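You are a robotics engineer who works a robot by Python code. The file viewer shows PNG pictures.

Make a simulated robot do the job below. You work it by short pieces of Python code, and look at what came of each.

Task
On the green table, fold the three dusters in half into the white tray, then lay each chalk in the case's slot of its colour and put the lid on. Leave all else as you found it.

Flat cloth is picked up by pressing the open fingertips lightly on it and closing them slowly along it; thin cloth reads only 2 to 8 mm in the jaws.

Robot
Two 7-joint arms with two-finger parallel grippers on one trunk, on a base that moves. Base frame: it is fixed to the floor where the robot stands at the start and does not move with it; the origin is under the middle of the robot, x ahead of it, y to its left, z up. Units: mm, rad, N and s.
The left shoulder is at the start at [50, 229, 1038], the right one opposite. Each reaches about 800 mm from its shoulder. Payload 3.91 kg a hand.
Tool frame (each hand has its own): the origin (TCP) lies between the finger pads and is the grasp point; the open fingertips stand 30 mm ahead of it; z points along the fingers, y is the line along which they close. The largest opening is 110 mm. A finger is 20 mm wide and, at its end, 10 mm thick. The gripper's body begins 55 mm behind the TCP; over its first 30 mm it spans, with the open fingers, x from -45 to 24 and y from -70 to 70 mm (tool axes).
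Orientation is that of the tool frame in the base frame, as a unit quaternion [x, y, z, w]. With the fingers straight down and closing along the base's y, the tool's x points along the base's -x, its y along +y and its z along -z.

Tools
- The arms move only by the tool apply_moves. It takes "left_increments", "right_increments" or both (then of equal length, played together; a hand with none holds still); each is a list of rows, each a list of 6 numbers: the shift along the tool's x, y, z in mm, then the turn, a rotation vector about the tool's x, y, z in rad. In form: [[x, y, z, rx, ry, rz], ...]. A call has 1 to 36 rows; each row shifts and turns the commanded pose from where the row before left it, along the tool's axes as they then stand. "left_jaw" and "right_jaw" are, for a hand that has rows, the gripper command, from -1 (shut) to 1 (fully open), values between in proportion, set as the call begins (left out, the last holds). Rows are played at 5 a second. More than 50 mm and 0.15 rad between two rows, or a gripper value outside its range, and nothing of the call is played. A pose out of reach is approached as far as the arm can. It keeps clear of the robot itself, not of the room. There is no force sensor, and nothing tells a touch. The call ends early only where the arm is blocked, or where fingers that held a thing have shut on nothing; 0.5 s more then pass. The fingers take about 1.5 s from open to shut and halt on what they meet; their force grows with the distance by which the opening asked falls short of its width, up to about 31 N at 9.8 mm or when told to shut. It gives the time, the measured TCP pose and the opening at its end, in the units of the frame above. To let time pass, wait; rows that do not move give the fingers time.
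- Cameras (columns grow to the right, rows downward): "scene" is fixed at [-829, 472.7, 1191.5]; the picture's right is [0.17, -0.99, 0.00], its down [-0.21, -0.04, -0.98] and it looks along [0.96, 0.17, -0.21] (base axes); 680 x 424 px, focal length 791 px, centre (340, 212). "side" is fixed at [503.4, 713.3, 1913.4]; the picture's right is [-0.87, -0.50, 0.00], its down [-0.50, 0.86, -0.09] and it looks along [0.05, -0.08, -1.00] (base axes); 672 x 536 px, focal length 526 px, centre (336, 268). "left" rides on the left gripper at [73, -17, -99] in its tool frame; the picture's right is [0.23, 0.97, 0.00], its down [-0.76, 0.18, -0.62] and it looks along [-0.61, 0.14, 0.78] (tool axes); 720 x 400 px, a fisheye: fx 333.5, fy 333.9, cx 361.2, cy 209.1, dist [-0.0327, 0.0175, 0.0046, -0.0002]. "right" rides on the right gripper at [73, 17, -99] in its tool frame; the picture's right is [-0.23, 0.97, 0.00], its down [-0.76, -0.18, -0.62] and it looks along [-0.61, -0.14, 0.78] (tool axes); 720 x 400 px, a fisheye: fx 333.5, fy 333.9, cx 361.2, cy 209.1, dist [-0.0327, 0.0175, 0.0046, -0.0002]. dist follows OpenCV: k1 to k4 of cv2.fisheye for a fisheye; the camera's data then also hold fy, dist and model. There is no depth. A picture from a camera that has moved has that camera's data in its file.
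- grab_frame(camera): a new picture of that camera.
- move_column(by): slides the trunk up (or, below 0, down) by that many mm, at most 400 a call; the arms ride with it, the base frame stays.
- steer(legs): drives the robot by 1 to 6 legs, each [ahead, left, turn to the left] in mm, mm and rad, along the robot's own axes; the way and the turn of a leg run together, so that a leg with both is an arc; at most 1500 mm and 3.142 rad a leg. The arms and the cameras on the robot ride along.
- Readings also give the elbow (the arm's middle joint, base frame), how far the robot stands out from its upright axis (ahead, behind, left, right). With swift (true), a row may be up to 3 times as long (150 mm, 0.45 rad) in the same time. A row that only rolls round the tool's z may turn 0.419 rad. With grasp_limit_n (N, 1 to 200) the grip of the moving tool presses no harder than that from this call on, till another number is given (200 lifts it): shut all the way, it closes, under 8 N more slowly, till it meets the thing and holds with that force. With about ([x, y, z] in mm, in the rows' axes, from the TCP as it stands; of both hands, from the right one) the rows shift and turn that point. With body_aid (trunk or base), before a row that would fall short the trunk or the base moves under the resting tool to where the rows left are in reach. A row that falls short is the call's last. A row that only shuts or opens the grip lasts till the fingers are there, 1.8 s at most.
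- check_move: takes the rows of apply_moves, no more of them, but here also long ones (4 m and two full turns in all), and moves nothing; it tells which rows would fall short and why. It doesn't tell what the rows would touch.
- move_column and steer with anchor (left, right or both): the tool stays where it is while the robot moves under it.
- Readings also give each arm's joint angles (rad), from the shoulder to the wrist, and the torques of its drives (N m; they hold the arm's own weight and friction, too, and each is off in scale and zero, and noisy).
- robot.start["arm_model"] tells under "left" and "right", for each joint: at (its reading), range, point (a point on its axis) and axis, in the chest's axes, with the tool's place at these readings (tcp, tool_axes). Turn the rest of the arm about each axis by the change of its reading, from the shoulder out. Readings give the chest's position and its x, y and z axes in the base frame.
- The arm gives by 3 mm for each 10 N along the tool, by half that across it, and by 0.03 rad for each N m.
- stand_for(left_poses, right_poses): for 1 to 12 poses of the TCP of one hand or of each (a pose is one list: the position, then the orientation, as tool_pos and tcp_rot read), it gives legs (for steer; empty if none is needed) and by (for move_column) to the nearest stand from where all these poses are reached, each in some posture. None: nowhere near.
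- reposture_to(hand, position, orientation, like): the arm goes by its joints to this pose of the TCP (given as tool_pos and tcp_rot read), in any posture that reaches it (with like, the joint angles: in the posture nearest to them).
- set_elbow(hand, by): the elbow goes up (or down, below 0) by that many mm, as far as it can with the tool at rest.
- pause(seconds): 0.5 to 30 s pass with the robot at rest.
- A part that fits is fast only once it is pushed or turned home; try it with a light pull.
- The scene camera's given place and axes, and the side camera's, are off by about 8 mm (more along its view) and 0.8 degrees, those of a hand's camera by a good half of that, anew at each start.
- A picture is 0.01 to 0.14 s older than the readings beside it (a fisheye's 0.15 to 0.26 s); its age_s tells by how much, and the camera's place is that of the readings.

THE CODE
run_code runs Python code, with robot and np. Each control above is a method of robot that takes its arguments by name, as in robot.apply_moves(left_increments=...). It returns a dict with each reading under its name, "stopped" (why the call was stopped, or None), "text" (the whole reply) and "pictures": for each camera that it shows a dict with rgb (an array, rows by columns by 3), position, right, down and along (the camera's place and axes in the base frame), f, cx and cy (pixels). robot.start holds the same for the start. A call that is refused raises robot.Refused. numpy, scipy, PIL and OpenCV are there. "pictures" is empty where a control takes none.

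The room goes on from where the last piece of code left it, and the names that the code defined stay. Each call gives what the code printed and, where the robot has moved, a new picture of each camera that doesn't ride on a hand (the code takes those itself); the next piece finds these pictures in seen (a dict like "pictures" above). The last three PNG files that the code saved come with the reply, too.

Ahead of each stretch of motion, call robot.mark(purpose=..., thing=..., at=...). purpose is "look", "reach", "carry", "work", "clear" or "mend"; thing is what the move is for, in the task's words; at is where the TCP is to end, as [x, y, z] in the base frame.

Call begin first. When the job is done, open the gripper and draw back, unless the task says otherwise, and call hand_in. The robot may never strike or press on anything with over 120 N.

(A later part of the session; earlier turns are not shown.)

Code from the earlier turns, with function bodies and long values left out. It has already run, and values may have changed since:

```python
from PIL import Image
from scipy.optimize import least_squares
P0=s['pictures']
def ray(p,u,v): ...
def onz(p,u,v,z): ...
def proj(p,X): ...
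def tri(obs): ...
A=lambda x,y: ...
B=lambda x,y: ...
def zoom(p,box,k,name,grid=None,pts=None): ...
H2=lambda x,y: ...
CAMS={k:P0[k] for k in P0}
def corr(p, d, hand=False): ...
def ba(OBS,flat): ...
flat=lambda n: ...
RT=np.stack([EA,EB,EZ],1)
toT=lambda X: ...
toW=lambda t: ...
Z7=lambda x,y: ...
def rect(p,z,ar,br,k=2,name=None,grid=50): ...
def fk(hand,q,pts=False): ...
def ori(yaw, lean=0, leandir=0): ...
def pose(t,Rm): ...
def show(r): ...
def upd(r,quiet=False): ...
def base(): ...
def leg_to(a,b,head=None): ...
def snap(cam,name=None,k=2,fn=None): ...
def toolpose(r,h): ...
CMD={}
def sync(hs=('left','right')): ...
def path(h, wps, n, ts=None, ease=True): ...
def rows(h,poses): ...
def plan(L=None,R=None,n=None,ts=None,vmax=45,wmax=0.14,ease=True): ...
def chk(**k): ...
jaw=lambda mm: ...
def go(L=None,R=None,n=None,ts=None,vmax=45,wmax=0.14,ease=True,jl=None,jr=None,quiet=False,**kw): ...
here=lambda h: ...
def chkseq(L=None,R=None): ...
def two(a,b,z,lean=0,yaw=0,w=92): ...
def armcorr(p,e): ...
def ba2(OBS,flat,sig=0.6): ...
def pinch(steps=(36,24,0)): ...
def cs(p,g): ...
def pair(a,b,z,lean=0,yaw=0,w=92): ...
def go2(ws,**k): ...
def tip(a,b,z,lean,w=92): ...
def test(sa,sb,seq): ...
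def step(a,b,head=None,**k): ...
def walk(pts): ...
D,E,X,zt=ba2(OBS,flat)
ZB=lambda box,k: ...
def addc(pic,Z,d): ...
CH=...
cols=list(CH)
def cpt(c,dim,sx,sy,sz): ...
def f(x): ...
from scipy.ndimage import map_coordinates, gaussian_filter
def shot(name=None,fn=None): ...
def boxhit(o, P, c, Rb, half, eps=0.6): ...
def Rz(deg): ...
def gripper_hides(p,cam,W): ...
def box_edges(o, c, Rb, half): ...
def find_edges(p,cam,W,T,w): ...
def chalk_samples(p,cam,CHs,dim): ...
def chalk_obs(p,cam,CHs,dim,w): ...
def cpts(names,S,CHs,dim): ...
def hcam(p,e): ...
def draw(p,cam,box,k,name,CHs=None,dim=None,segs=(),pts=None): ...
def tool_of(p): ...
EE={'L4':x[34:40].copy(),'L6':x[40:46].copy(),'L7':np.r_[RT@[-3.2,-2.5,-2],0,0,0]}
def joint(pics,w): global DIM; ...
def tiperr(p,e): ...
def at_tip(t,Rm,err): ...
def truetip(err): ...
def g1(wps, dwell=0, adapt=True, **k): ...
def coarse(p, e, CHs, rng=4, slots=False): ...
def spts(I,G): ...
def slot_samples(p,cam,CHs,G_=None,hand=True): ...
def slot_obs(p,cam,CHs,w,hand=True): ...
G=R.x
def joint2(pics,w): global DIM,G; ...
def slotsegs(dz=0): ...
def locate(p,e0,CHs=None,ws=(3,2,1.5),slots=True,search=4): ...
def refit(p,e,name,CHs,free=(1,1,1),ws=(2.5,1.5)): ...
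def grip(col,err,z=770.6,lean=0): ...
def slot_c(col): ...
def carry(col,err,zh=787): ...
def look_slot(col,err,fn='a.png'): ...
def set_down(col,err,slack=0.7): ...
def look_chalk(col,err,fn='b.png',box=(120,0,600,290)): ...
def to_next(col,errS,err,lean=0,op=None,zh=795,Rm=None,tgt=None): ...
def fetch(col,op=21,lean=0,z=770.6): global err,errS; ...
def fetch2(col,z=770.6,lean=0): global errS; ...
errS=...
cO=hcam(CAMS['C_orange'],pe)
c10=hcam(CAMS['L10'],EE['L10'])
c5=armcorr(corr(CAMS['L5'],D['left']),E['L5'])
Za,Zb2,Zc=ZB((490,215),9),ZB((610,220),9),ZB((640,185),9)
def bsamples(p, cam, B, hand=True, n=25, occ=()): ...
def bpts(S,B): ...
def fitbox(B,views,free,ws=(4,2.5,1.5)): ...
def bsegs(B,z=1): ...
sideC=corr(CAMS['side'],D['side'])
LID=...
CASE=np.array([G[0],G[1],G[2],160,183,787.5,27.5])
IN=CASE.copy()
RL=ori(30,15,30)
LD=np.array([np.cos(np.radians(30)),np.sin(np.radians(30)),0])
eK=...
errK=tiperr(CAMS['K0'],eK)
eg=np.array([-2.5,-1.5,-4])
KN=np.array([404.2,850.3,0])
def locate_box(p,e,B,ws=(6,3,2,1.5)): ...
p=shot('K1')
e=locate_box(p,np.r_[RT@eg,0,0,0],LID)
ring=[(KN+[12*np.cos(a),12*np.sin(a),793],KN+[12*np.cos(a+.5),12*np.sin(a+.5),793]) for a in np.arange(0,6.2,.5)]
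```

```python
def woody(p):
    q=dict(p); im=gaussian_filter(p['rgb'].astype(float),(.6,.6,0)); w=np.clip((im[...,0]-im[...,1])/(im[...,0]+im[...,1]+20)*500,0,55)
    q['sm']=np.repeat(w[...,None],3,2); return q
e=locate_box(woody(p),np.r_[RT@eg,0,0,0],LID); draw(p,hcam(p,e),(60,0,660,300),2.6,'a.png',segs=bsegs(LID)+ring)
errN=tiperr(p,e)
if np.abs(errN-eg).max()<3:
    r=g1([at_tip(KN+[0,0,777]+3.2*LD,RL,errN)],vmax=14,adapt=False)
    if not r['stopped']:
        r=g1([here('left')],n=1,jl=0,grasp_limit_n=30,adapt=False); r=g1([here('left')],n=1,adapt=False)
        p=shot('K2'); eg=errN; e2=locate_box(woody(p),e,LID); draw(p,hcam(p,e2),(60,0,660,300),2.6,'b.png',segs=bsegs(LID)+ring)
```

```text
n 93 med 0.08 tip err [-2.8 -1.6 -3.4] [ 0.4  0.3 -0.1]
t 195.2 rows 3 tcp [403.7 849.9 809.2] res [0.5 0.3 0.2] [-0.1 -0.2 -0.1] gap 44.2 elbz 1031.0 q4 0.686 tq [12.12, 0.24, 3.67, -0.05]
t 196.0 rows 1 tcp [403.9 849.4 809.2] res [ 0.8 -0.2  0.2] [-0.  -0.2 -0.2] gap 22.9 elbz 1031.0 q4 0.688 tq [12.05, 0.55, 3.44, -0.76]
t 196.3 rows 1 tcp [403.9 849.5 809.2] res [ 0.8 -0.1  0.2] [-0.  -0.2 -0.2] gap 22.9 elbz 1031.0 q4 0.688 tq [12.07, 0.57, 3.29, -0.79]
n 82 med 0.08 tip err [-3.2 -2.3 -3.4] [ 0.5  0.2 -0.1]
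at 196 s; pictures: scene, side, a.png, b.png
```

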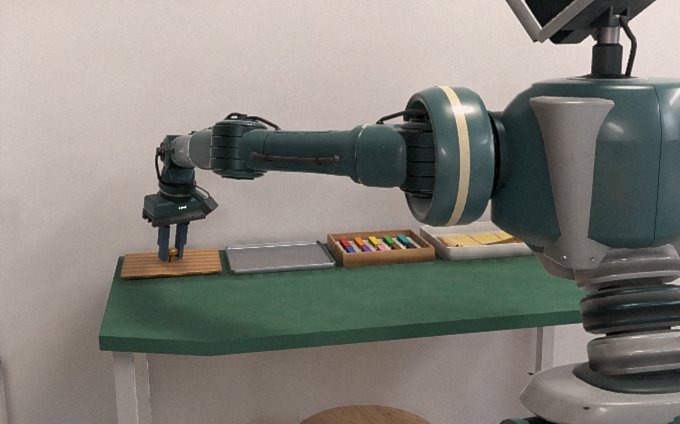

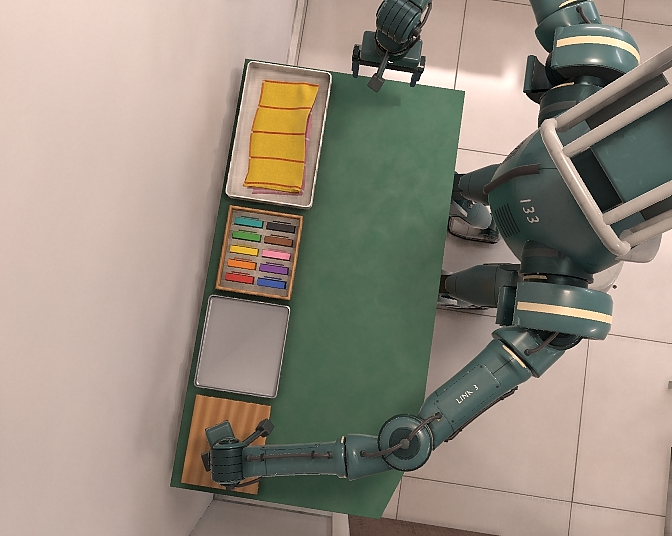

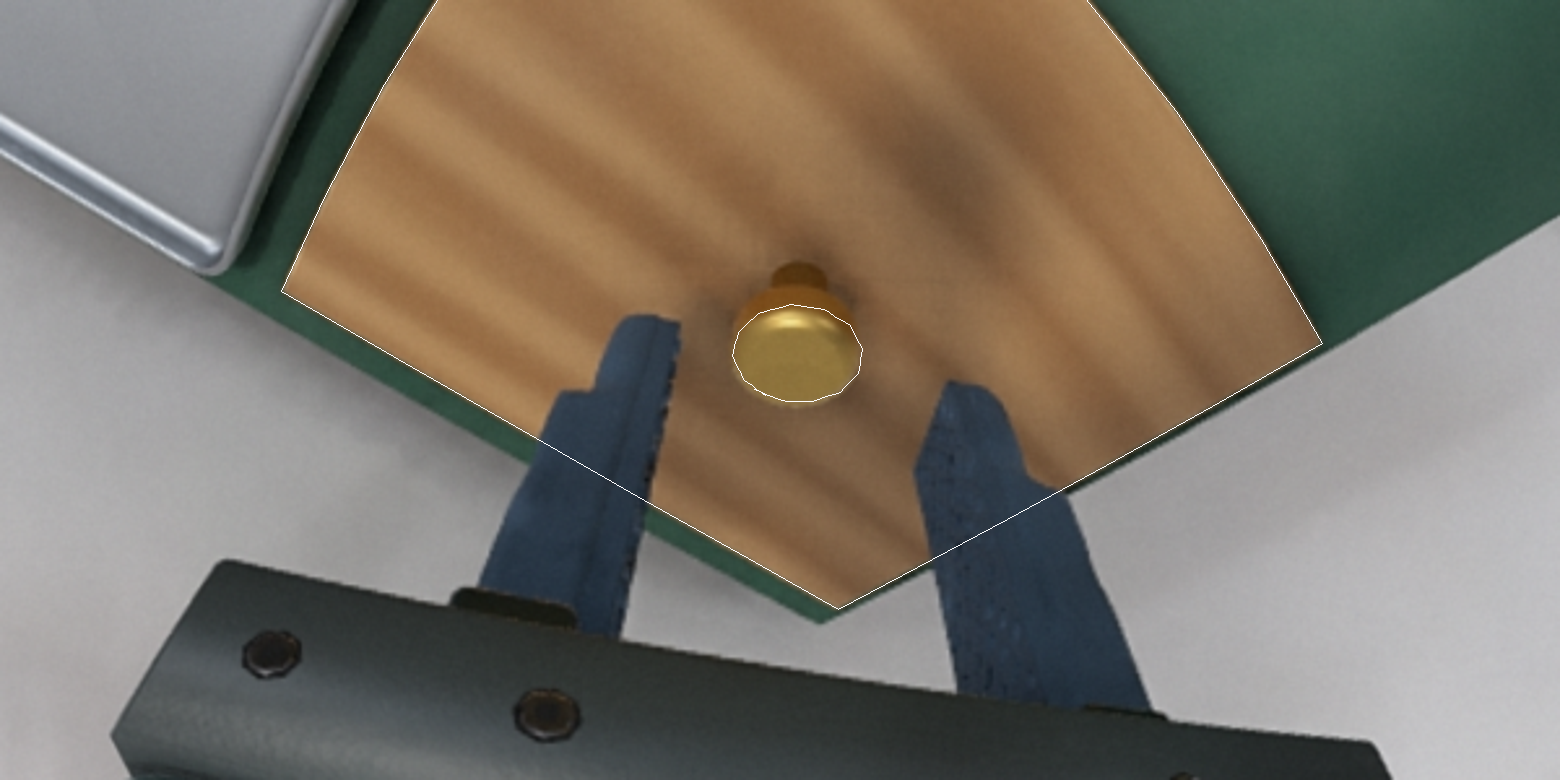

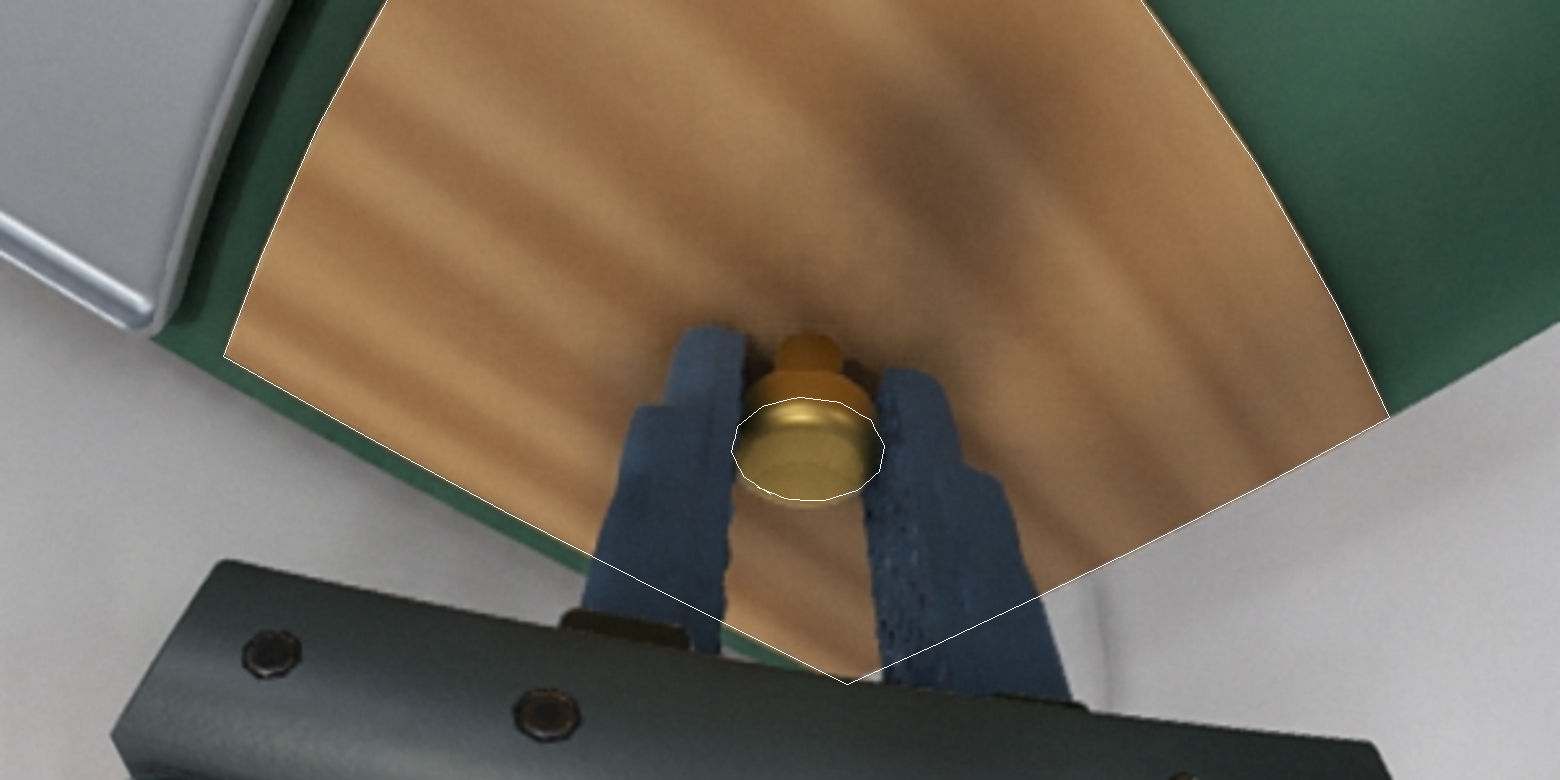

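```python
errN=tiperr(p,e2); t0=truetip(errN); print(t0)
SEAT=t0+[G[0]-LID[0],G[1]-LID[1],21.0]
robot.mark(purpose='carry',thing='lid',at=list(toW(at_tip(SEAT,RL,errK)[0])))
g1([at_tip(t0+[-1,-4,26],RL,errN),at_tip(t0+[-3,-130,50],RL,errN),at_tip(SEAT+[0,30,29],RL,errK),at_tip(SEAT+[0,0,12],RL,errK)],vmax=30,dwell=2)
p=shot('K3'); t=truetip(errK); print(t-SEAT)
eK3=np.r_[RT@errK,0,0,0]
L1=LID.copy(); L1[:2]+=(t-t0)[:2]; L1[5]+=(t-t0)[2]
draw(p,hcam(p,eK3),(60,0,660,300),2.6,'a.png',segs=bsegs(L1))
sd=snap('side'); sc=snap('scene')
draw(sd,cs(sd,'side'),(200,190,320,310),9,'b.png',segs=bsegs(L1))
draw(sc,cs(sc,'scene'),(315,205,455,275),10,'c.png',segs=bsegs(L1)+bsegs(CASE))
```

```text
[407.5 851.  777.2]
t 200.8 rows 22 tcp [397.3 439.  842.8] res [ 0.7 -0.9 -0.1] [-0.1 -0.2  0. ] gap 22.9 elbz 1072.0 q4 1.382 tq [15.2, -0.08, 6.42, -0.31]
[ 0.8 -0.9 11.9]
at 201 s; pictures: scene, side, a.png, b.png, c.png
```

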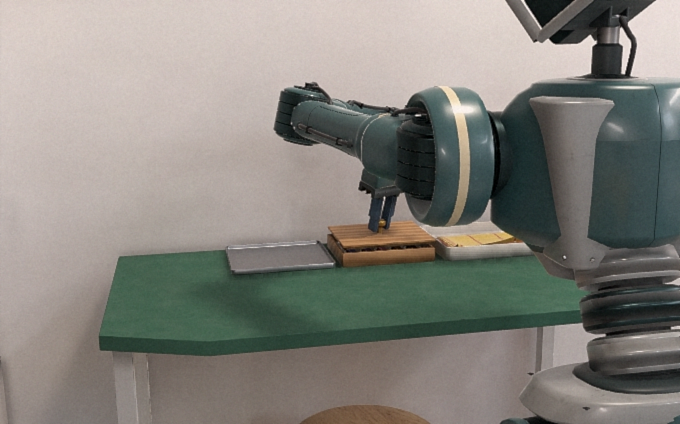

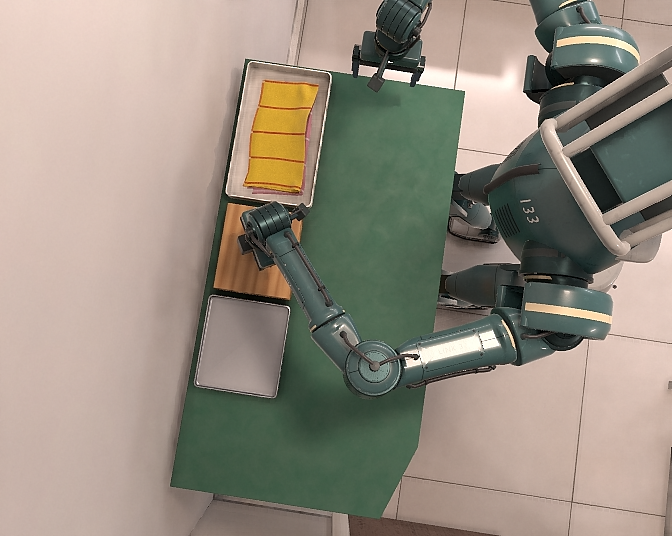

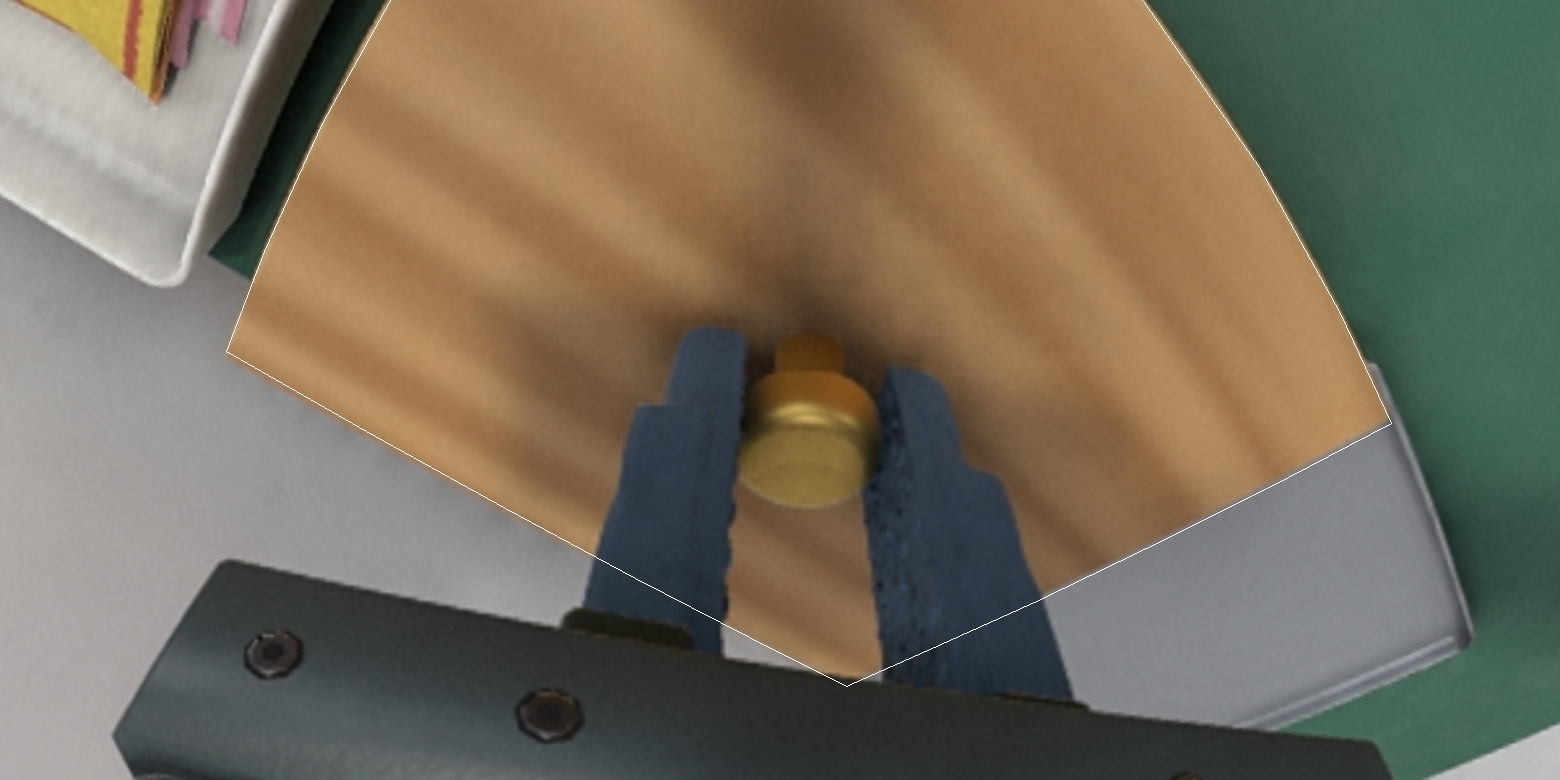

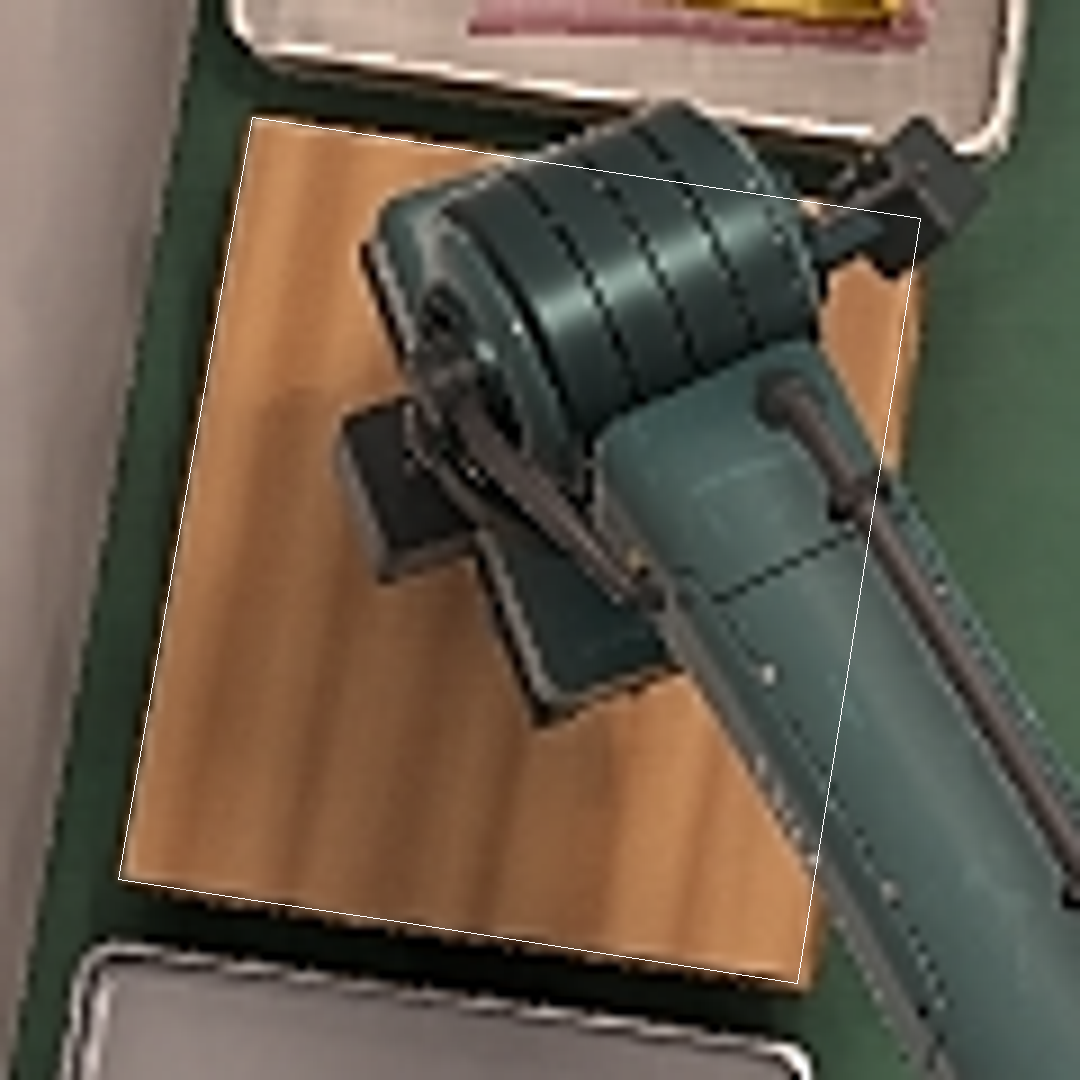

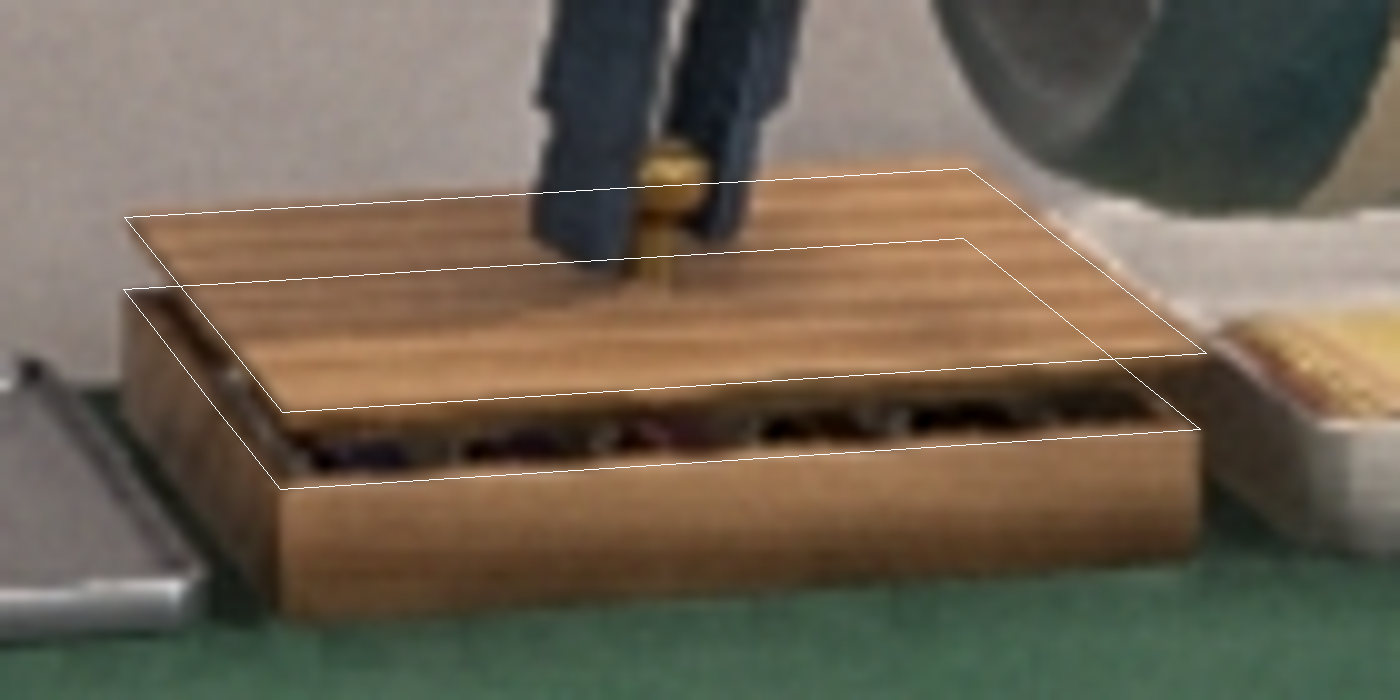

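```python
eK3=np.r_[eK[:3],eK[3:]]
La=fitbox(L1,[(woody(p),hcam(p,eK3),True)],[1,1,1,0,0,1,0],ws=(3,2,1.5))
Lb=fitbox(L1,[(woody(sd),cs(sd,'side'),False)],[1,1,1,0,0,0,0],ws=(1.5,1.5))
off=(La[:2]-G[:2]); dy=G[2]-(La[2]*.6+Lb[2]*.4); print('lid minus case',off,Lb[:2]-G[:2],'turn',dy)
TG=np.r_[t[:2]-(.6*off+.4*(t-SEAT)[:2]),SEAT[2]]; RL2=Rz(float(np.clip(dy,-1,1)))@CMD['left'][1]; print(TG-SEAT)
robot.mark(purpose='work',thing='lid',at=list(toW(at_tip(TG,RL2,errK)[0])))
g1([at_tip(TG+[0,0,8],RL2,errK),at_tip(TG+[0,0,0.5],RL2,errK)],n=5,adapt=False); print(truetip(errK)-TG)
sc=snap('scene'); draw(sc,cs(sc,'scene'),(315,205,455,275),10,'c.png')
```

```text
box [401.53, 438.56, 0.8, 160.84, 183.43, 802.85, 3.02] n 55 med 0.21
box [403.11, 435.69, 0.32, 160.84, 183.43, 802.63, 3.02] n 47 med 0.15
lid minus case [ 1.2 -1.5] [ 2.8 -4.3] turn -0.4846618898111444
[-0.3  0.4  0. ]
t 202.0 rows 5 tcp [397.4 440.4 831.9] res [1.  0.1 0.5] [ 0.1 -0.1 -0.1] gap 22.9 elbz 1066.0 q4 1.382 tq [14.18, -0.87, 6.15, -0.49]
[1.1 0.2 1. ]
at 202 s; pictures: scene, side, c.png
```

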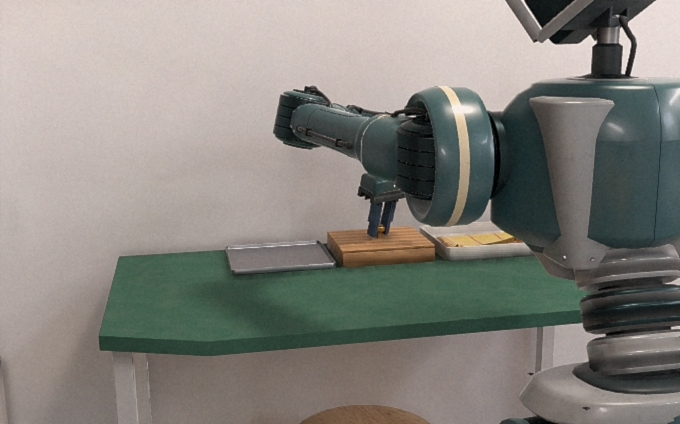

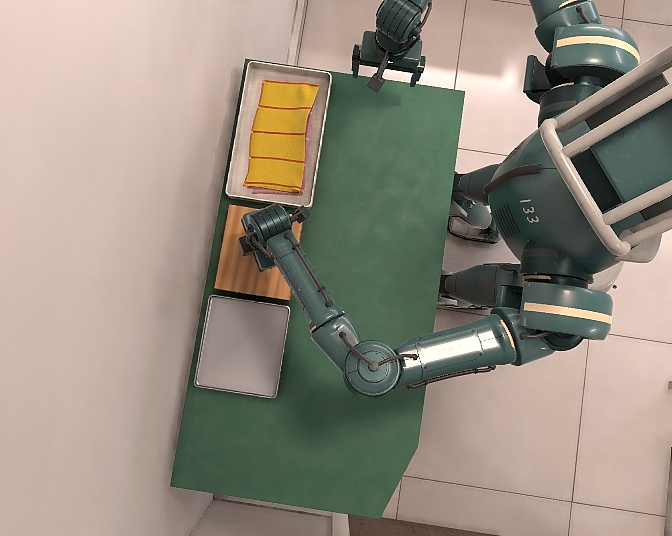

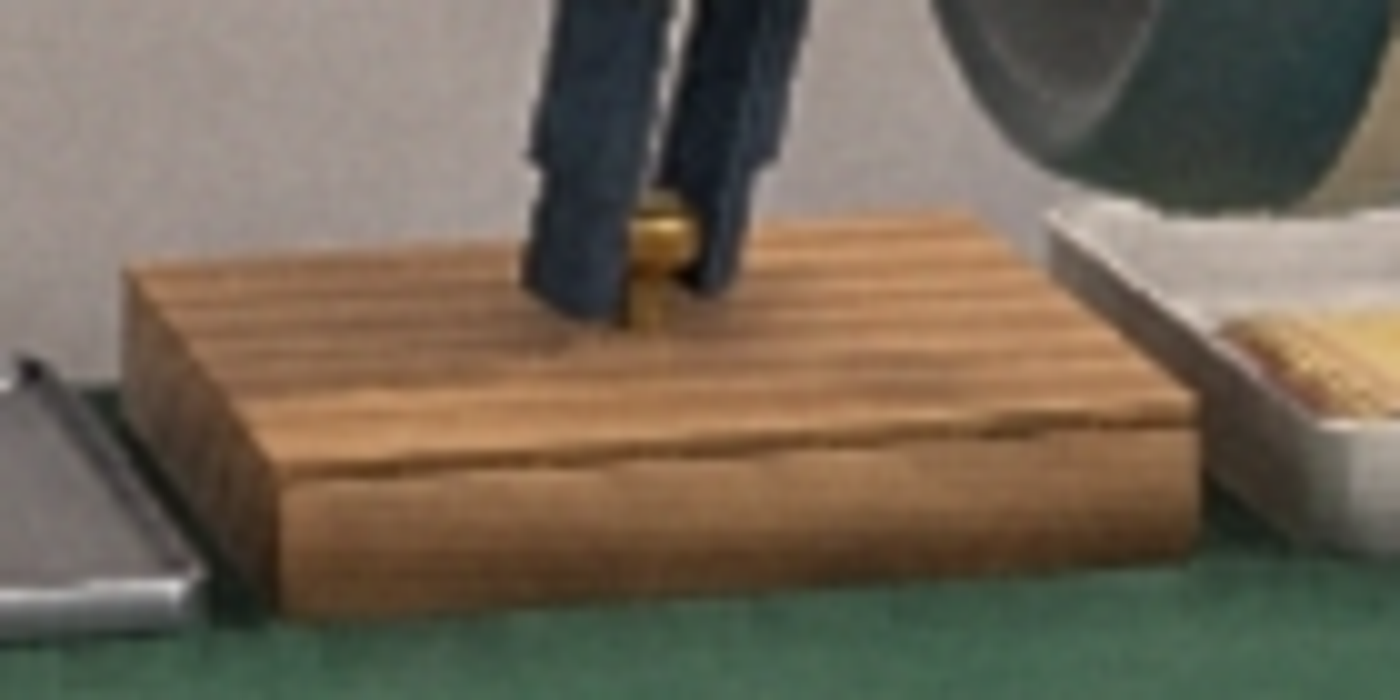

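```python
g1([at_tip(TG+[-.5,0,-4.5],RL2,errK)],n=2,dwell=1,adapt=False); print(truetip(errK)-TG)
sc=snap('scene'); draw(sc,cs(sc,'scene'),(315,205,455,275),10,'c.png')
p=shot('K4'); t=truetip(errK); L2=La.copy(); L2[:3]=[G[0],G[1],G[2]]; L2[5]=LID[5]+(t-t0)[2]
La2=fitbox(L2,[(woody(p),hcam(p,eK3),True)],[1,1,1,0,0,1,0],ws=(3,2,1.5))
```

```text
t 202.7 rows 3 tcp [396.8 440.3 831.1] res [0.9 0.  4.7] [ 0.3 -0.3 -0.1] gap 22.9 elbz 1064.9 q4 1.386 tq [10.39, -0.13, 4.11, 0.64]
[0.6 0.1 0.3]
box [400.7, 440.42, -0.16, 160.84, 183.43, 790.95, 3.02] n 56 med 0.13
at 203 s; pictures: scene, side, c.png
```

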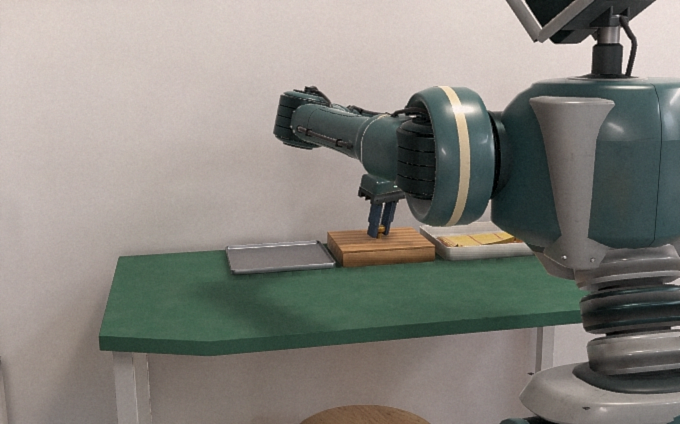

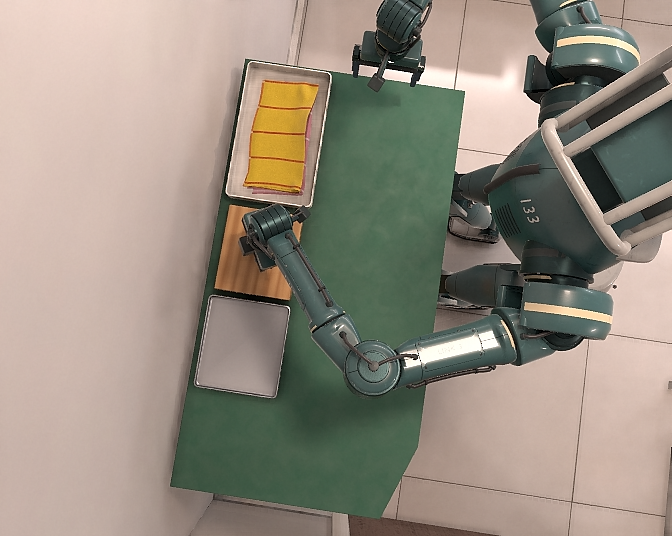

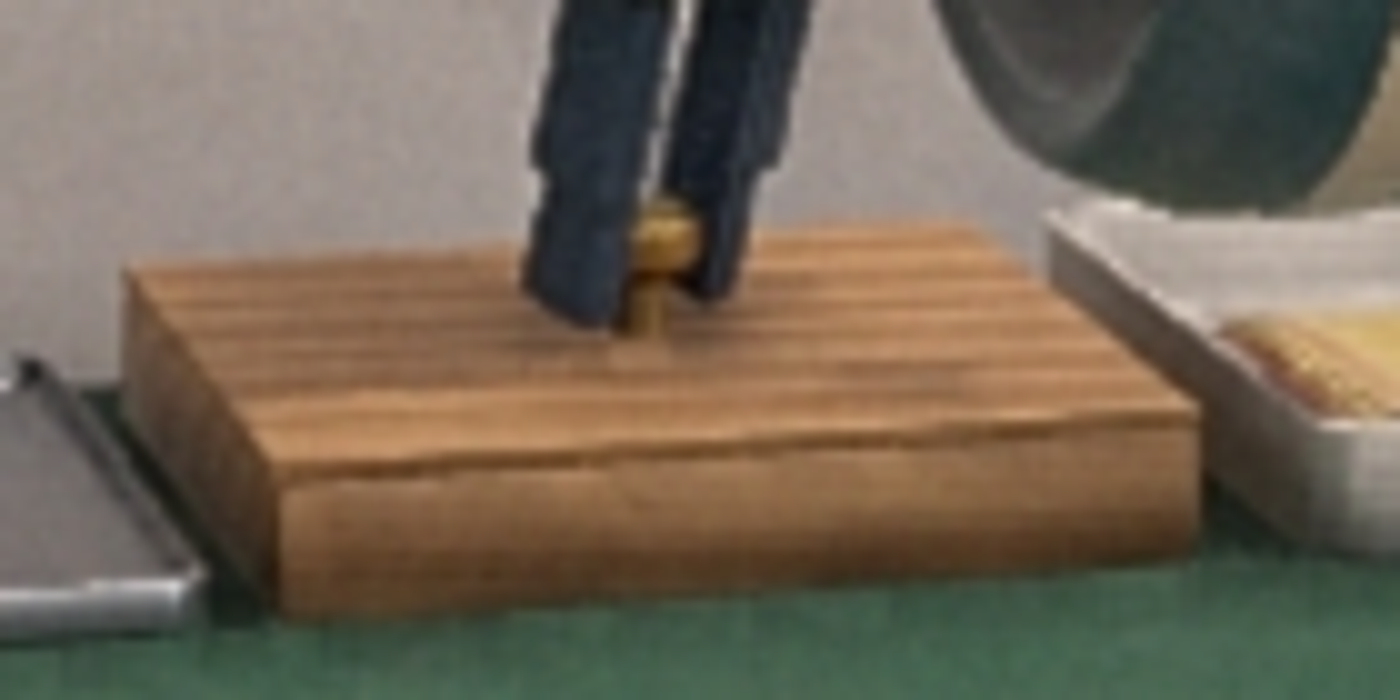

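```python
robot.mark(purpose='clear',thing='lid',at=list(toW((190,560,900))))
g1([at_tip(TG+[0,0,0],RL2,errK)],n=1,adapt=False)
g1([here('left')],n=1,jl=60,adapt=False)
g1([at_tip(TG+[-6,-3,40],RL2,errK),((190,560,900),ori(0))],jl=110,dwell=1,grasp_limit_n=200)
sc=snap('scene'); sd=snap('side')
zoom(sc,(315,205,555,275),7,'a.png')
_=rect(cs(sd,'side'),780,(280,520),(-20,780),2.2,'b.png')
pr=snap('right'); zoom(pr,(400,0,720,300),4,'c.png');
```

```text
t 203.1 rows 1 tcp [396.8 440.3 831.2] res [0.4 0.  0.3] [ 0.  -0.2 -0.1] gap 22.9 elbz 1065.0 q4 1.388 tq [13.44, -0.72, 6.14, -0.77]
t 204.1 rows 1 tcp [396.8 440.2 831.2] res [ 0.5 -0.1  0.3] [ 0.  -0.2 -0.1] gap 59.8 elbz 1065.0 q4 1.386 tq [13.66, -0.29, 5.69, -0.49]
t 207.1 rows 13 tcp [190.1 559.9 900.4] res [ 0.1 -0.1  0.4] [ 0.2 -0.2  0.1] gap 109.5 elbz 1073.9 q4 2.133 tq [7.64, -2.61, 5.37, -0.48]
at 207 s; pictures: scene, side, a.png, b.png, c.png
```

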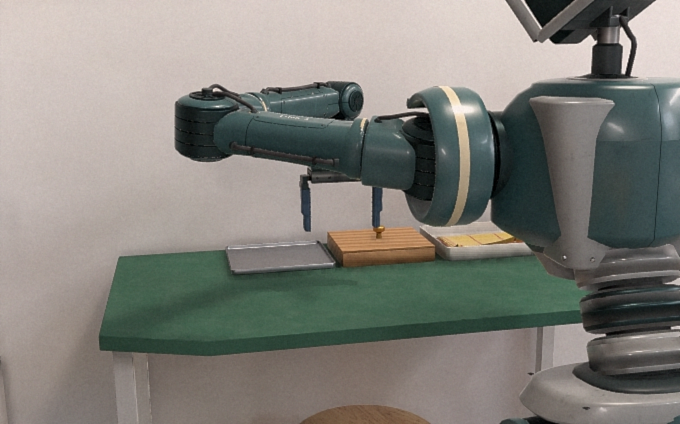

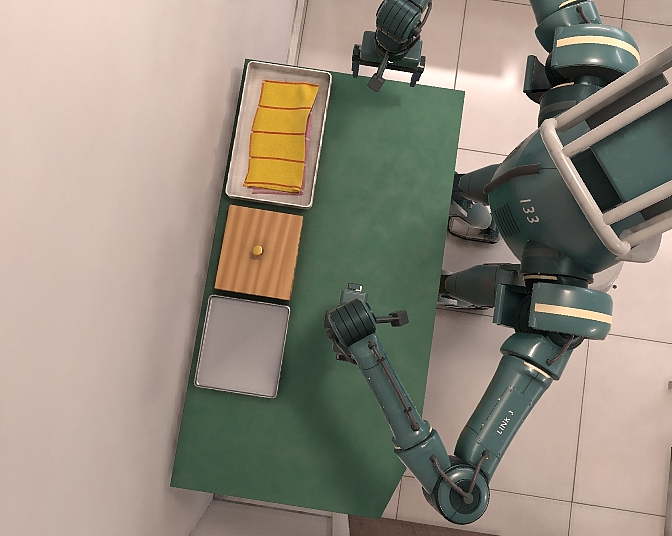

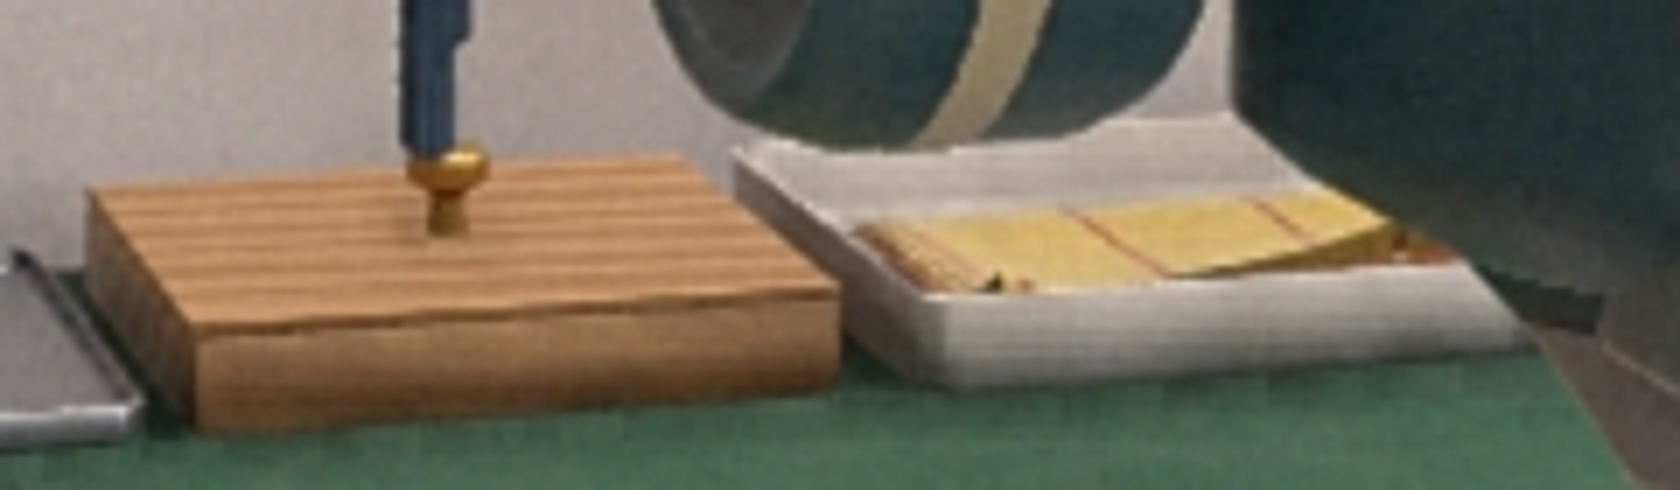

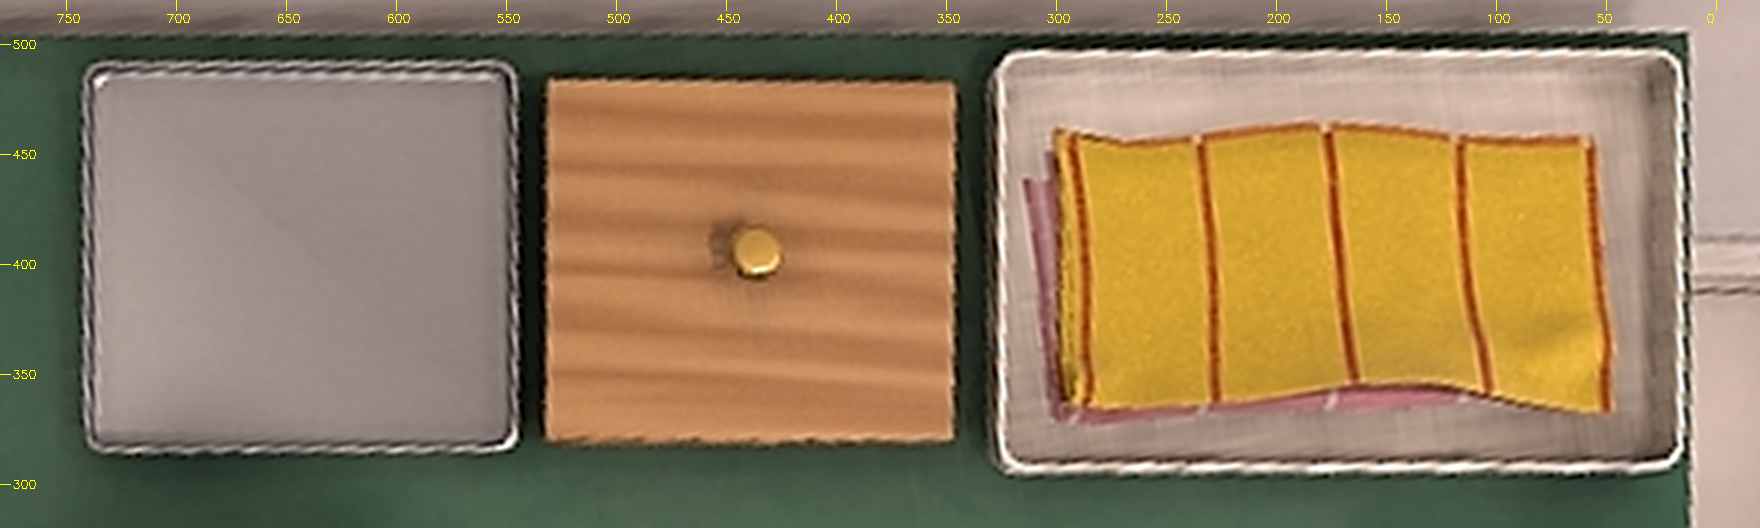

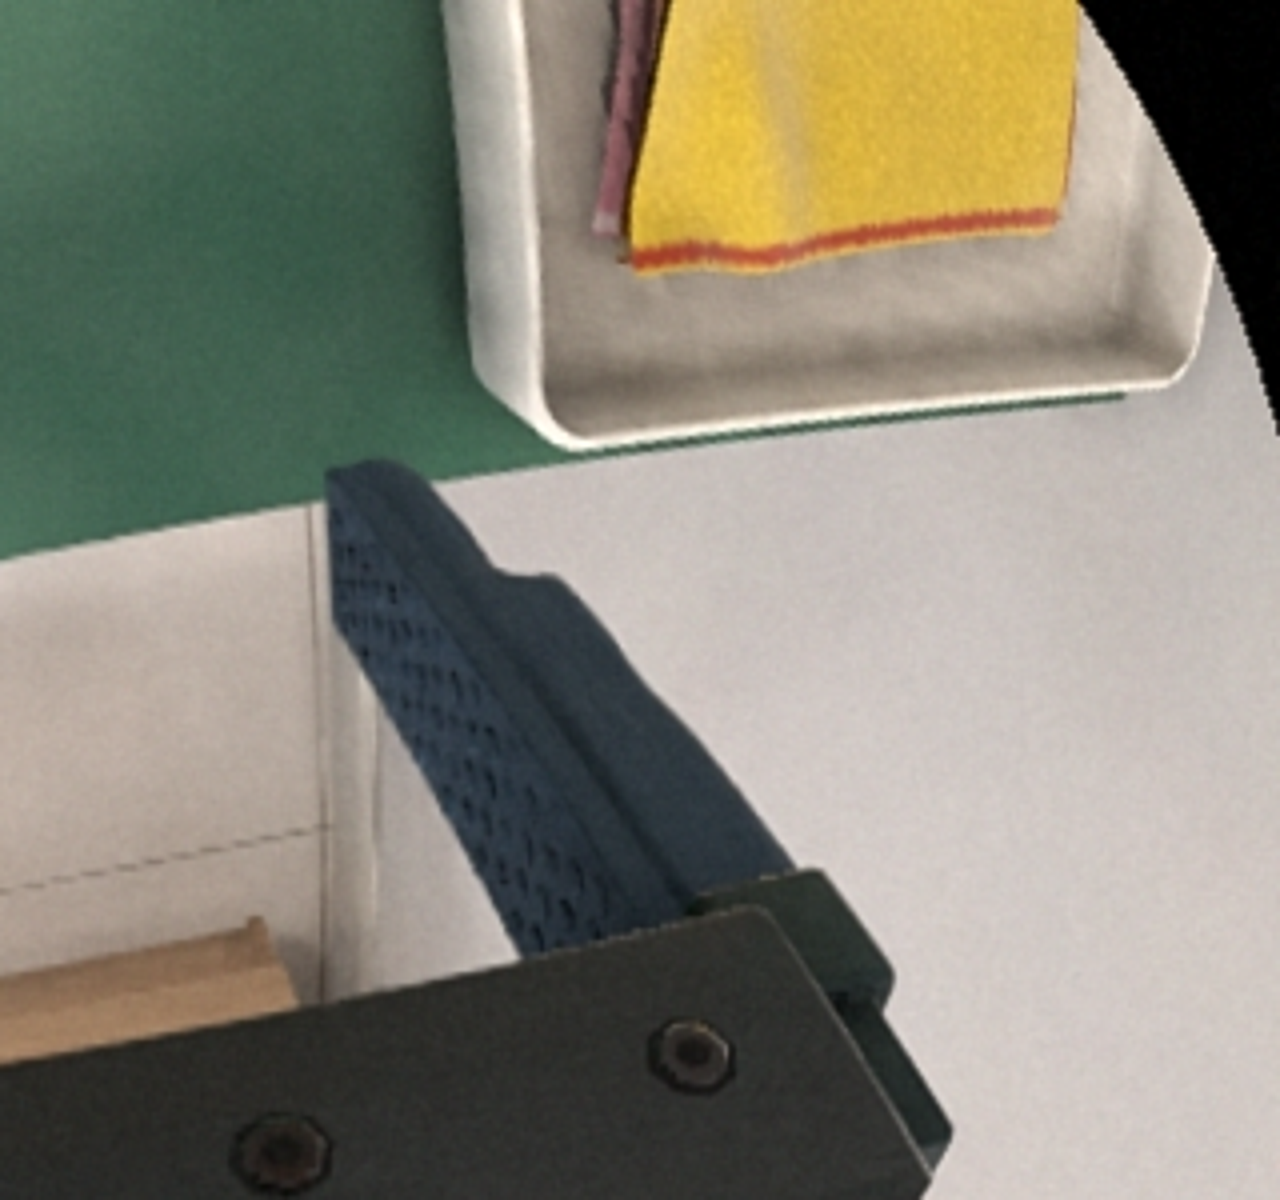

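```python
Zs=ZB((315,205),7); cS,cD=cs(sc,'scene'),cs(sd,'side')
for nm,(a,b),xy in(('fold at mid stripe',(346,165),(1400,228)),('fold at left stripe',(338,227),(1165,274))):
    uv=proj(cD,toW((a,b,780)))[0]; X_,rr=tri([(cD,*uv),(cS,*Zs(*xy))]); print(nm,toT(X_),rr)
for xy in((1320,243),(1165,274),(1390,222)): print([toT(onz(cS,*Zs(*xy),z)) for z in(775,785,795)])
d=np.abs(sd['rgb'].astype(float)-P0['side']['rgb']).mean(2)
im=np.hstack([np.array(zoom(P0['side'],(160,50,350,500),3,None)),np.array(zoom(sd,(160,50,350,500),3,None))]); Image.fromarray(im).save('a.png')
a=zoom(P0['scene'],(270,380,470,424),6,None); b=zoom(sc,(270,380,470,424),6,None)
im=Image.new('RGB',(1200,540)); im.paste(a,(0,0)); im.paste(b,(0,270)); im.save('b.png')
pl=snap('left',fn='l.png')
```

```text
fold at mid stripe [345.1 170.1 791.2] [1.2, 1.2]
fold at left stripe [339.8 236.4 784.6] [8.2, 8.2]
[array([391.7, 175.7, 775. ]), array([356. , 191.1, 785. ]), array([320.4, 206.6, 795. ])]
[array([369.1, 233.2, 775. ]), array([334. , 247.3, 785. ]), array([298.9, 261.3, 795. ])]
[array([410.1, 145.5, 775. ]), array([373.9, 161.7, 785. ]), array([337.8, 177.8, 795. ])]
at 207 s; pictures: a.png, b.png, l.png
```

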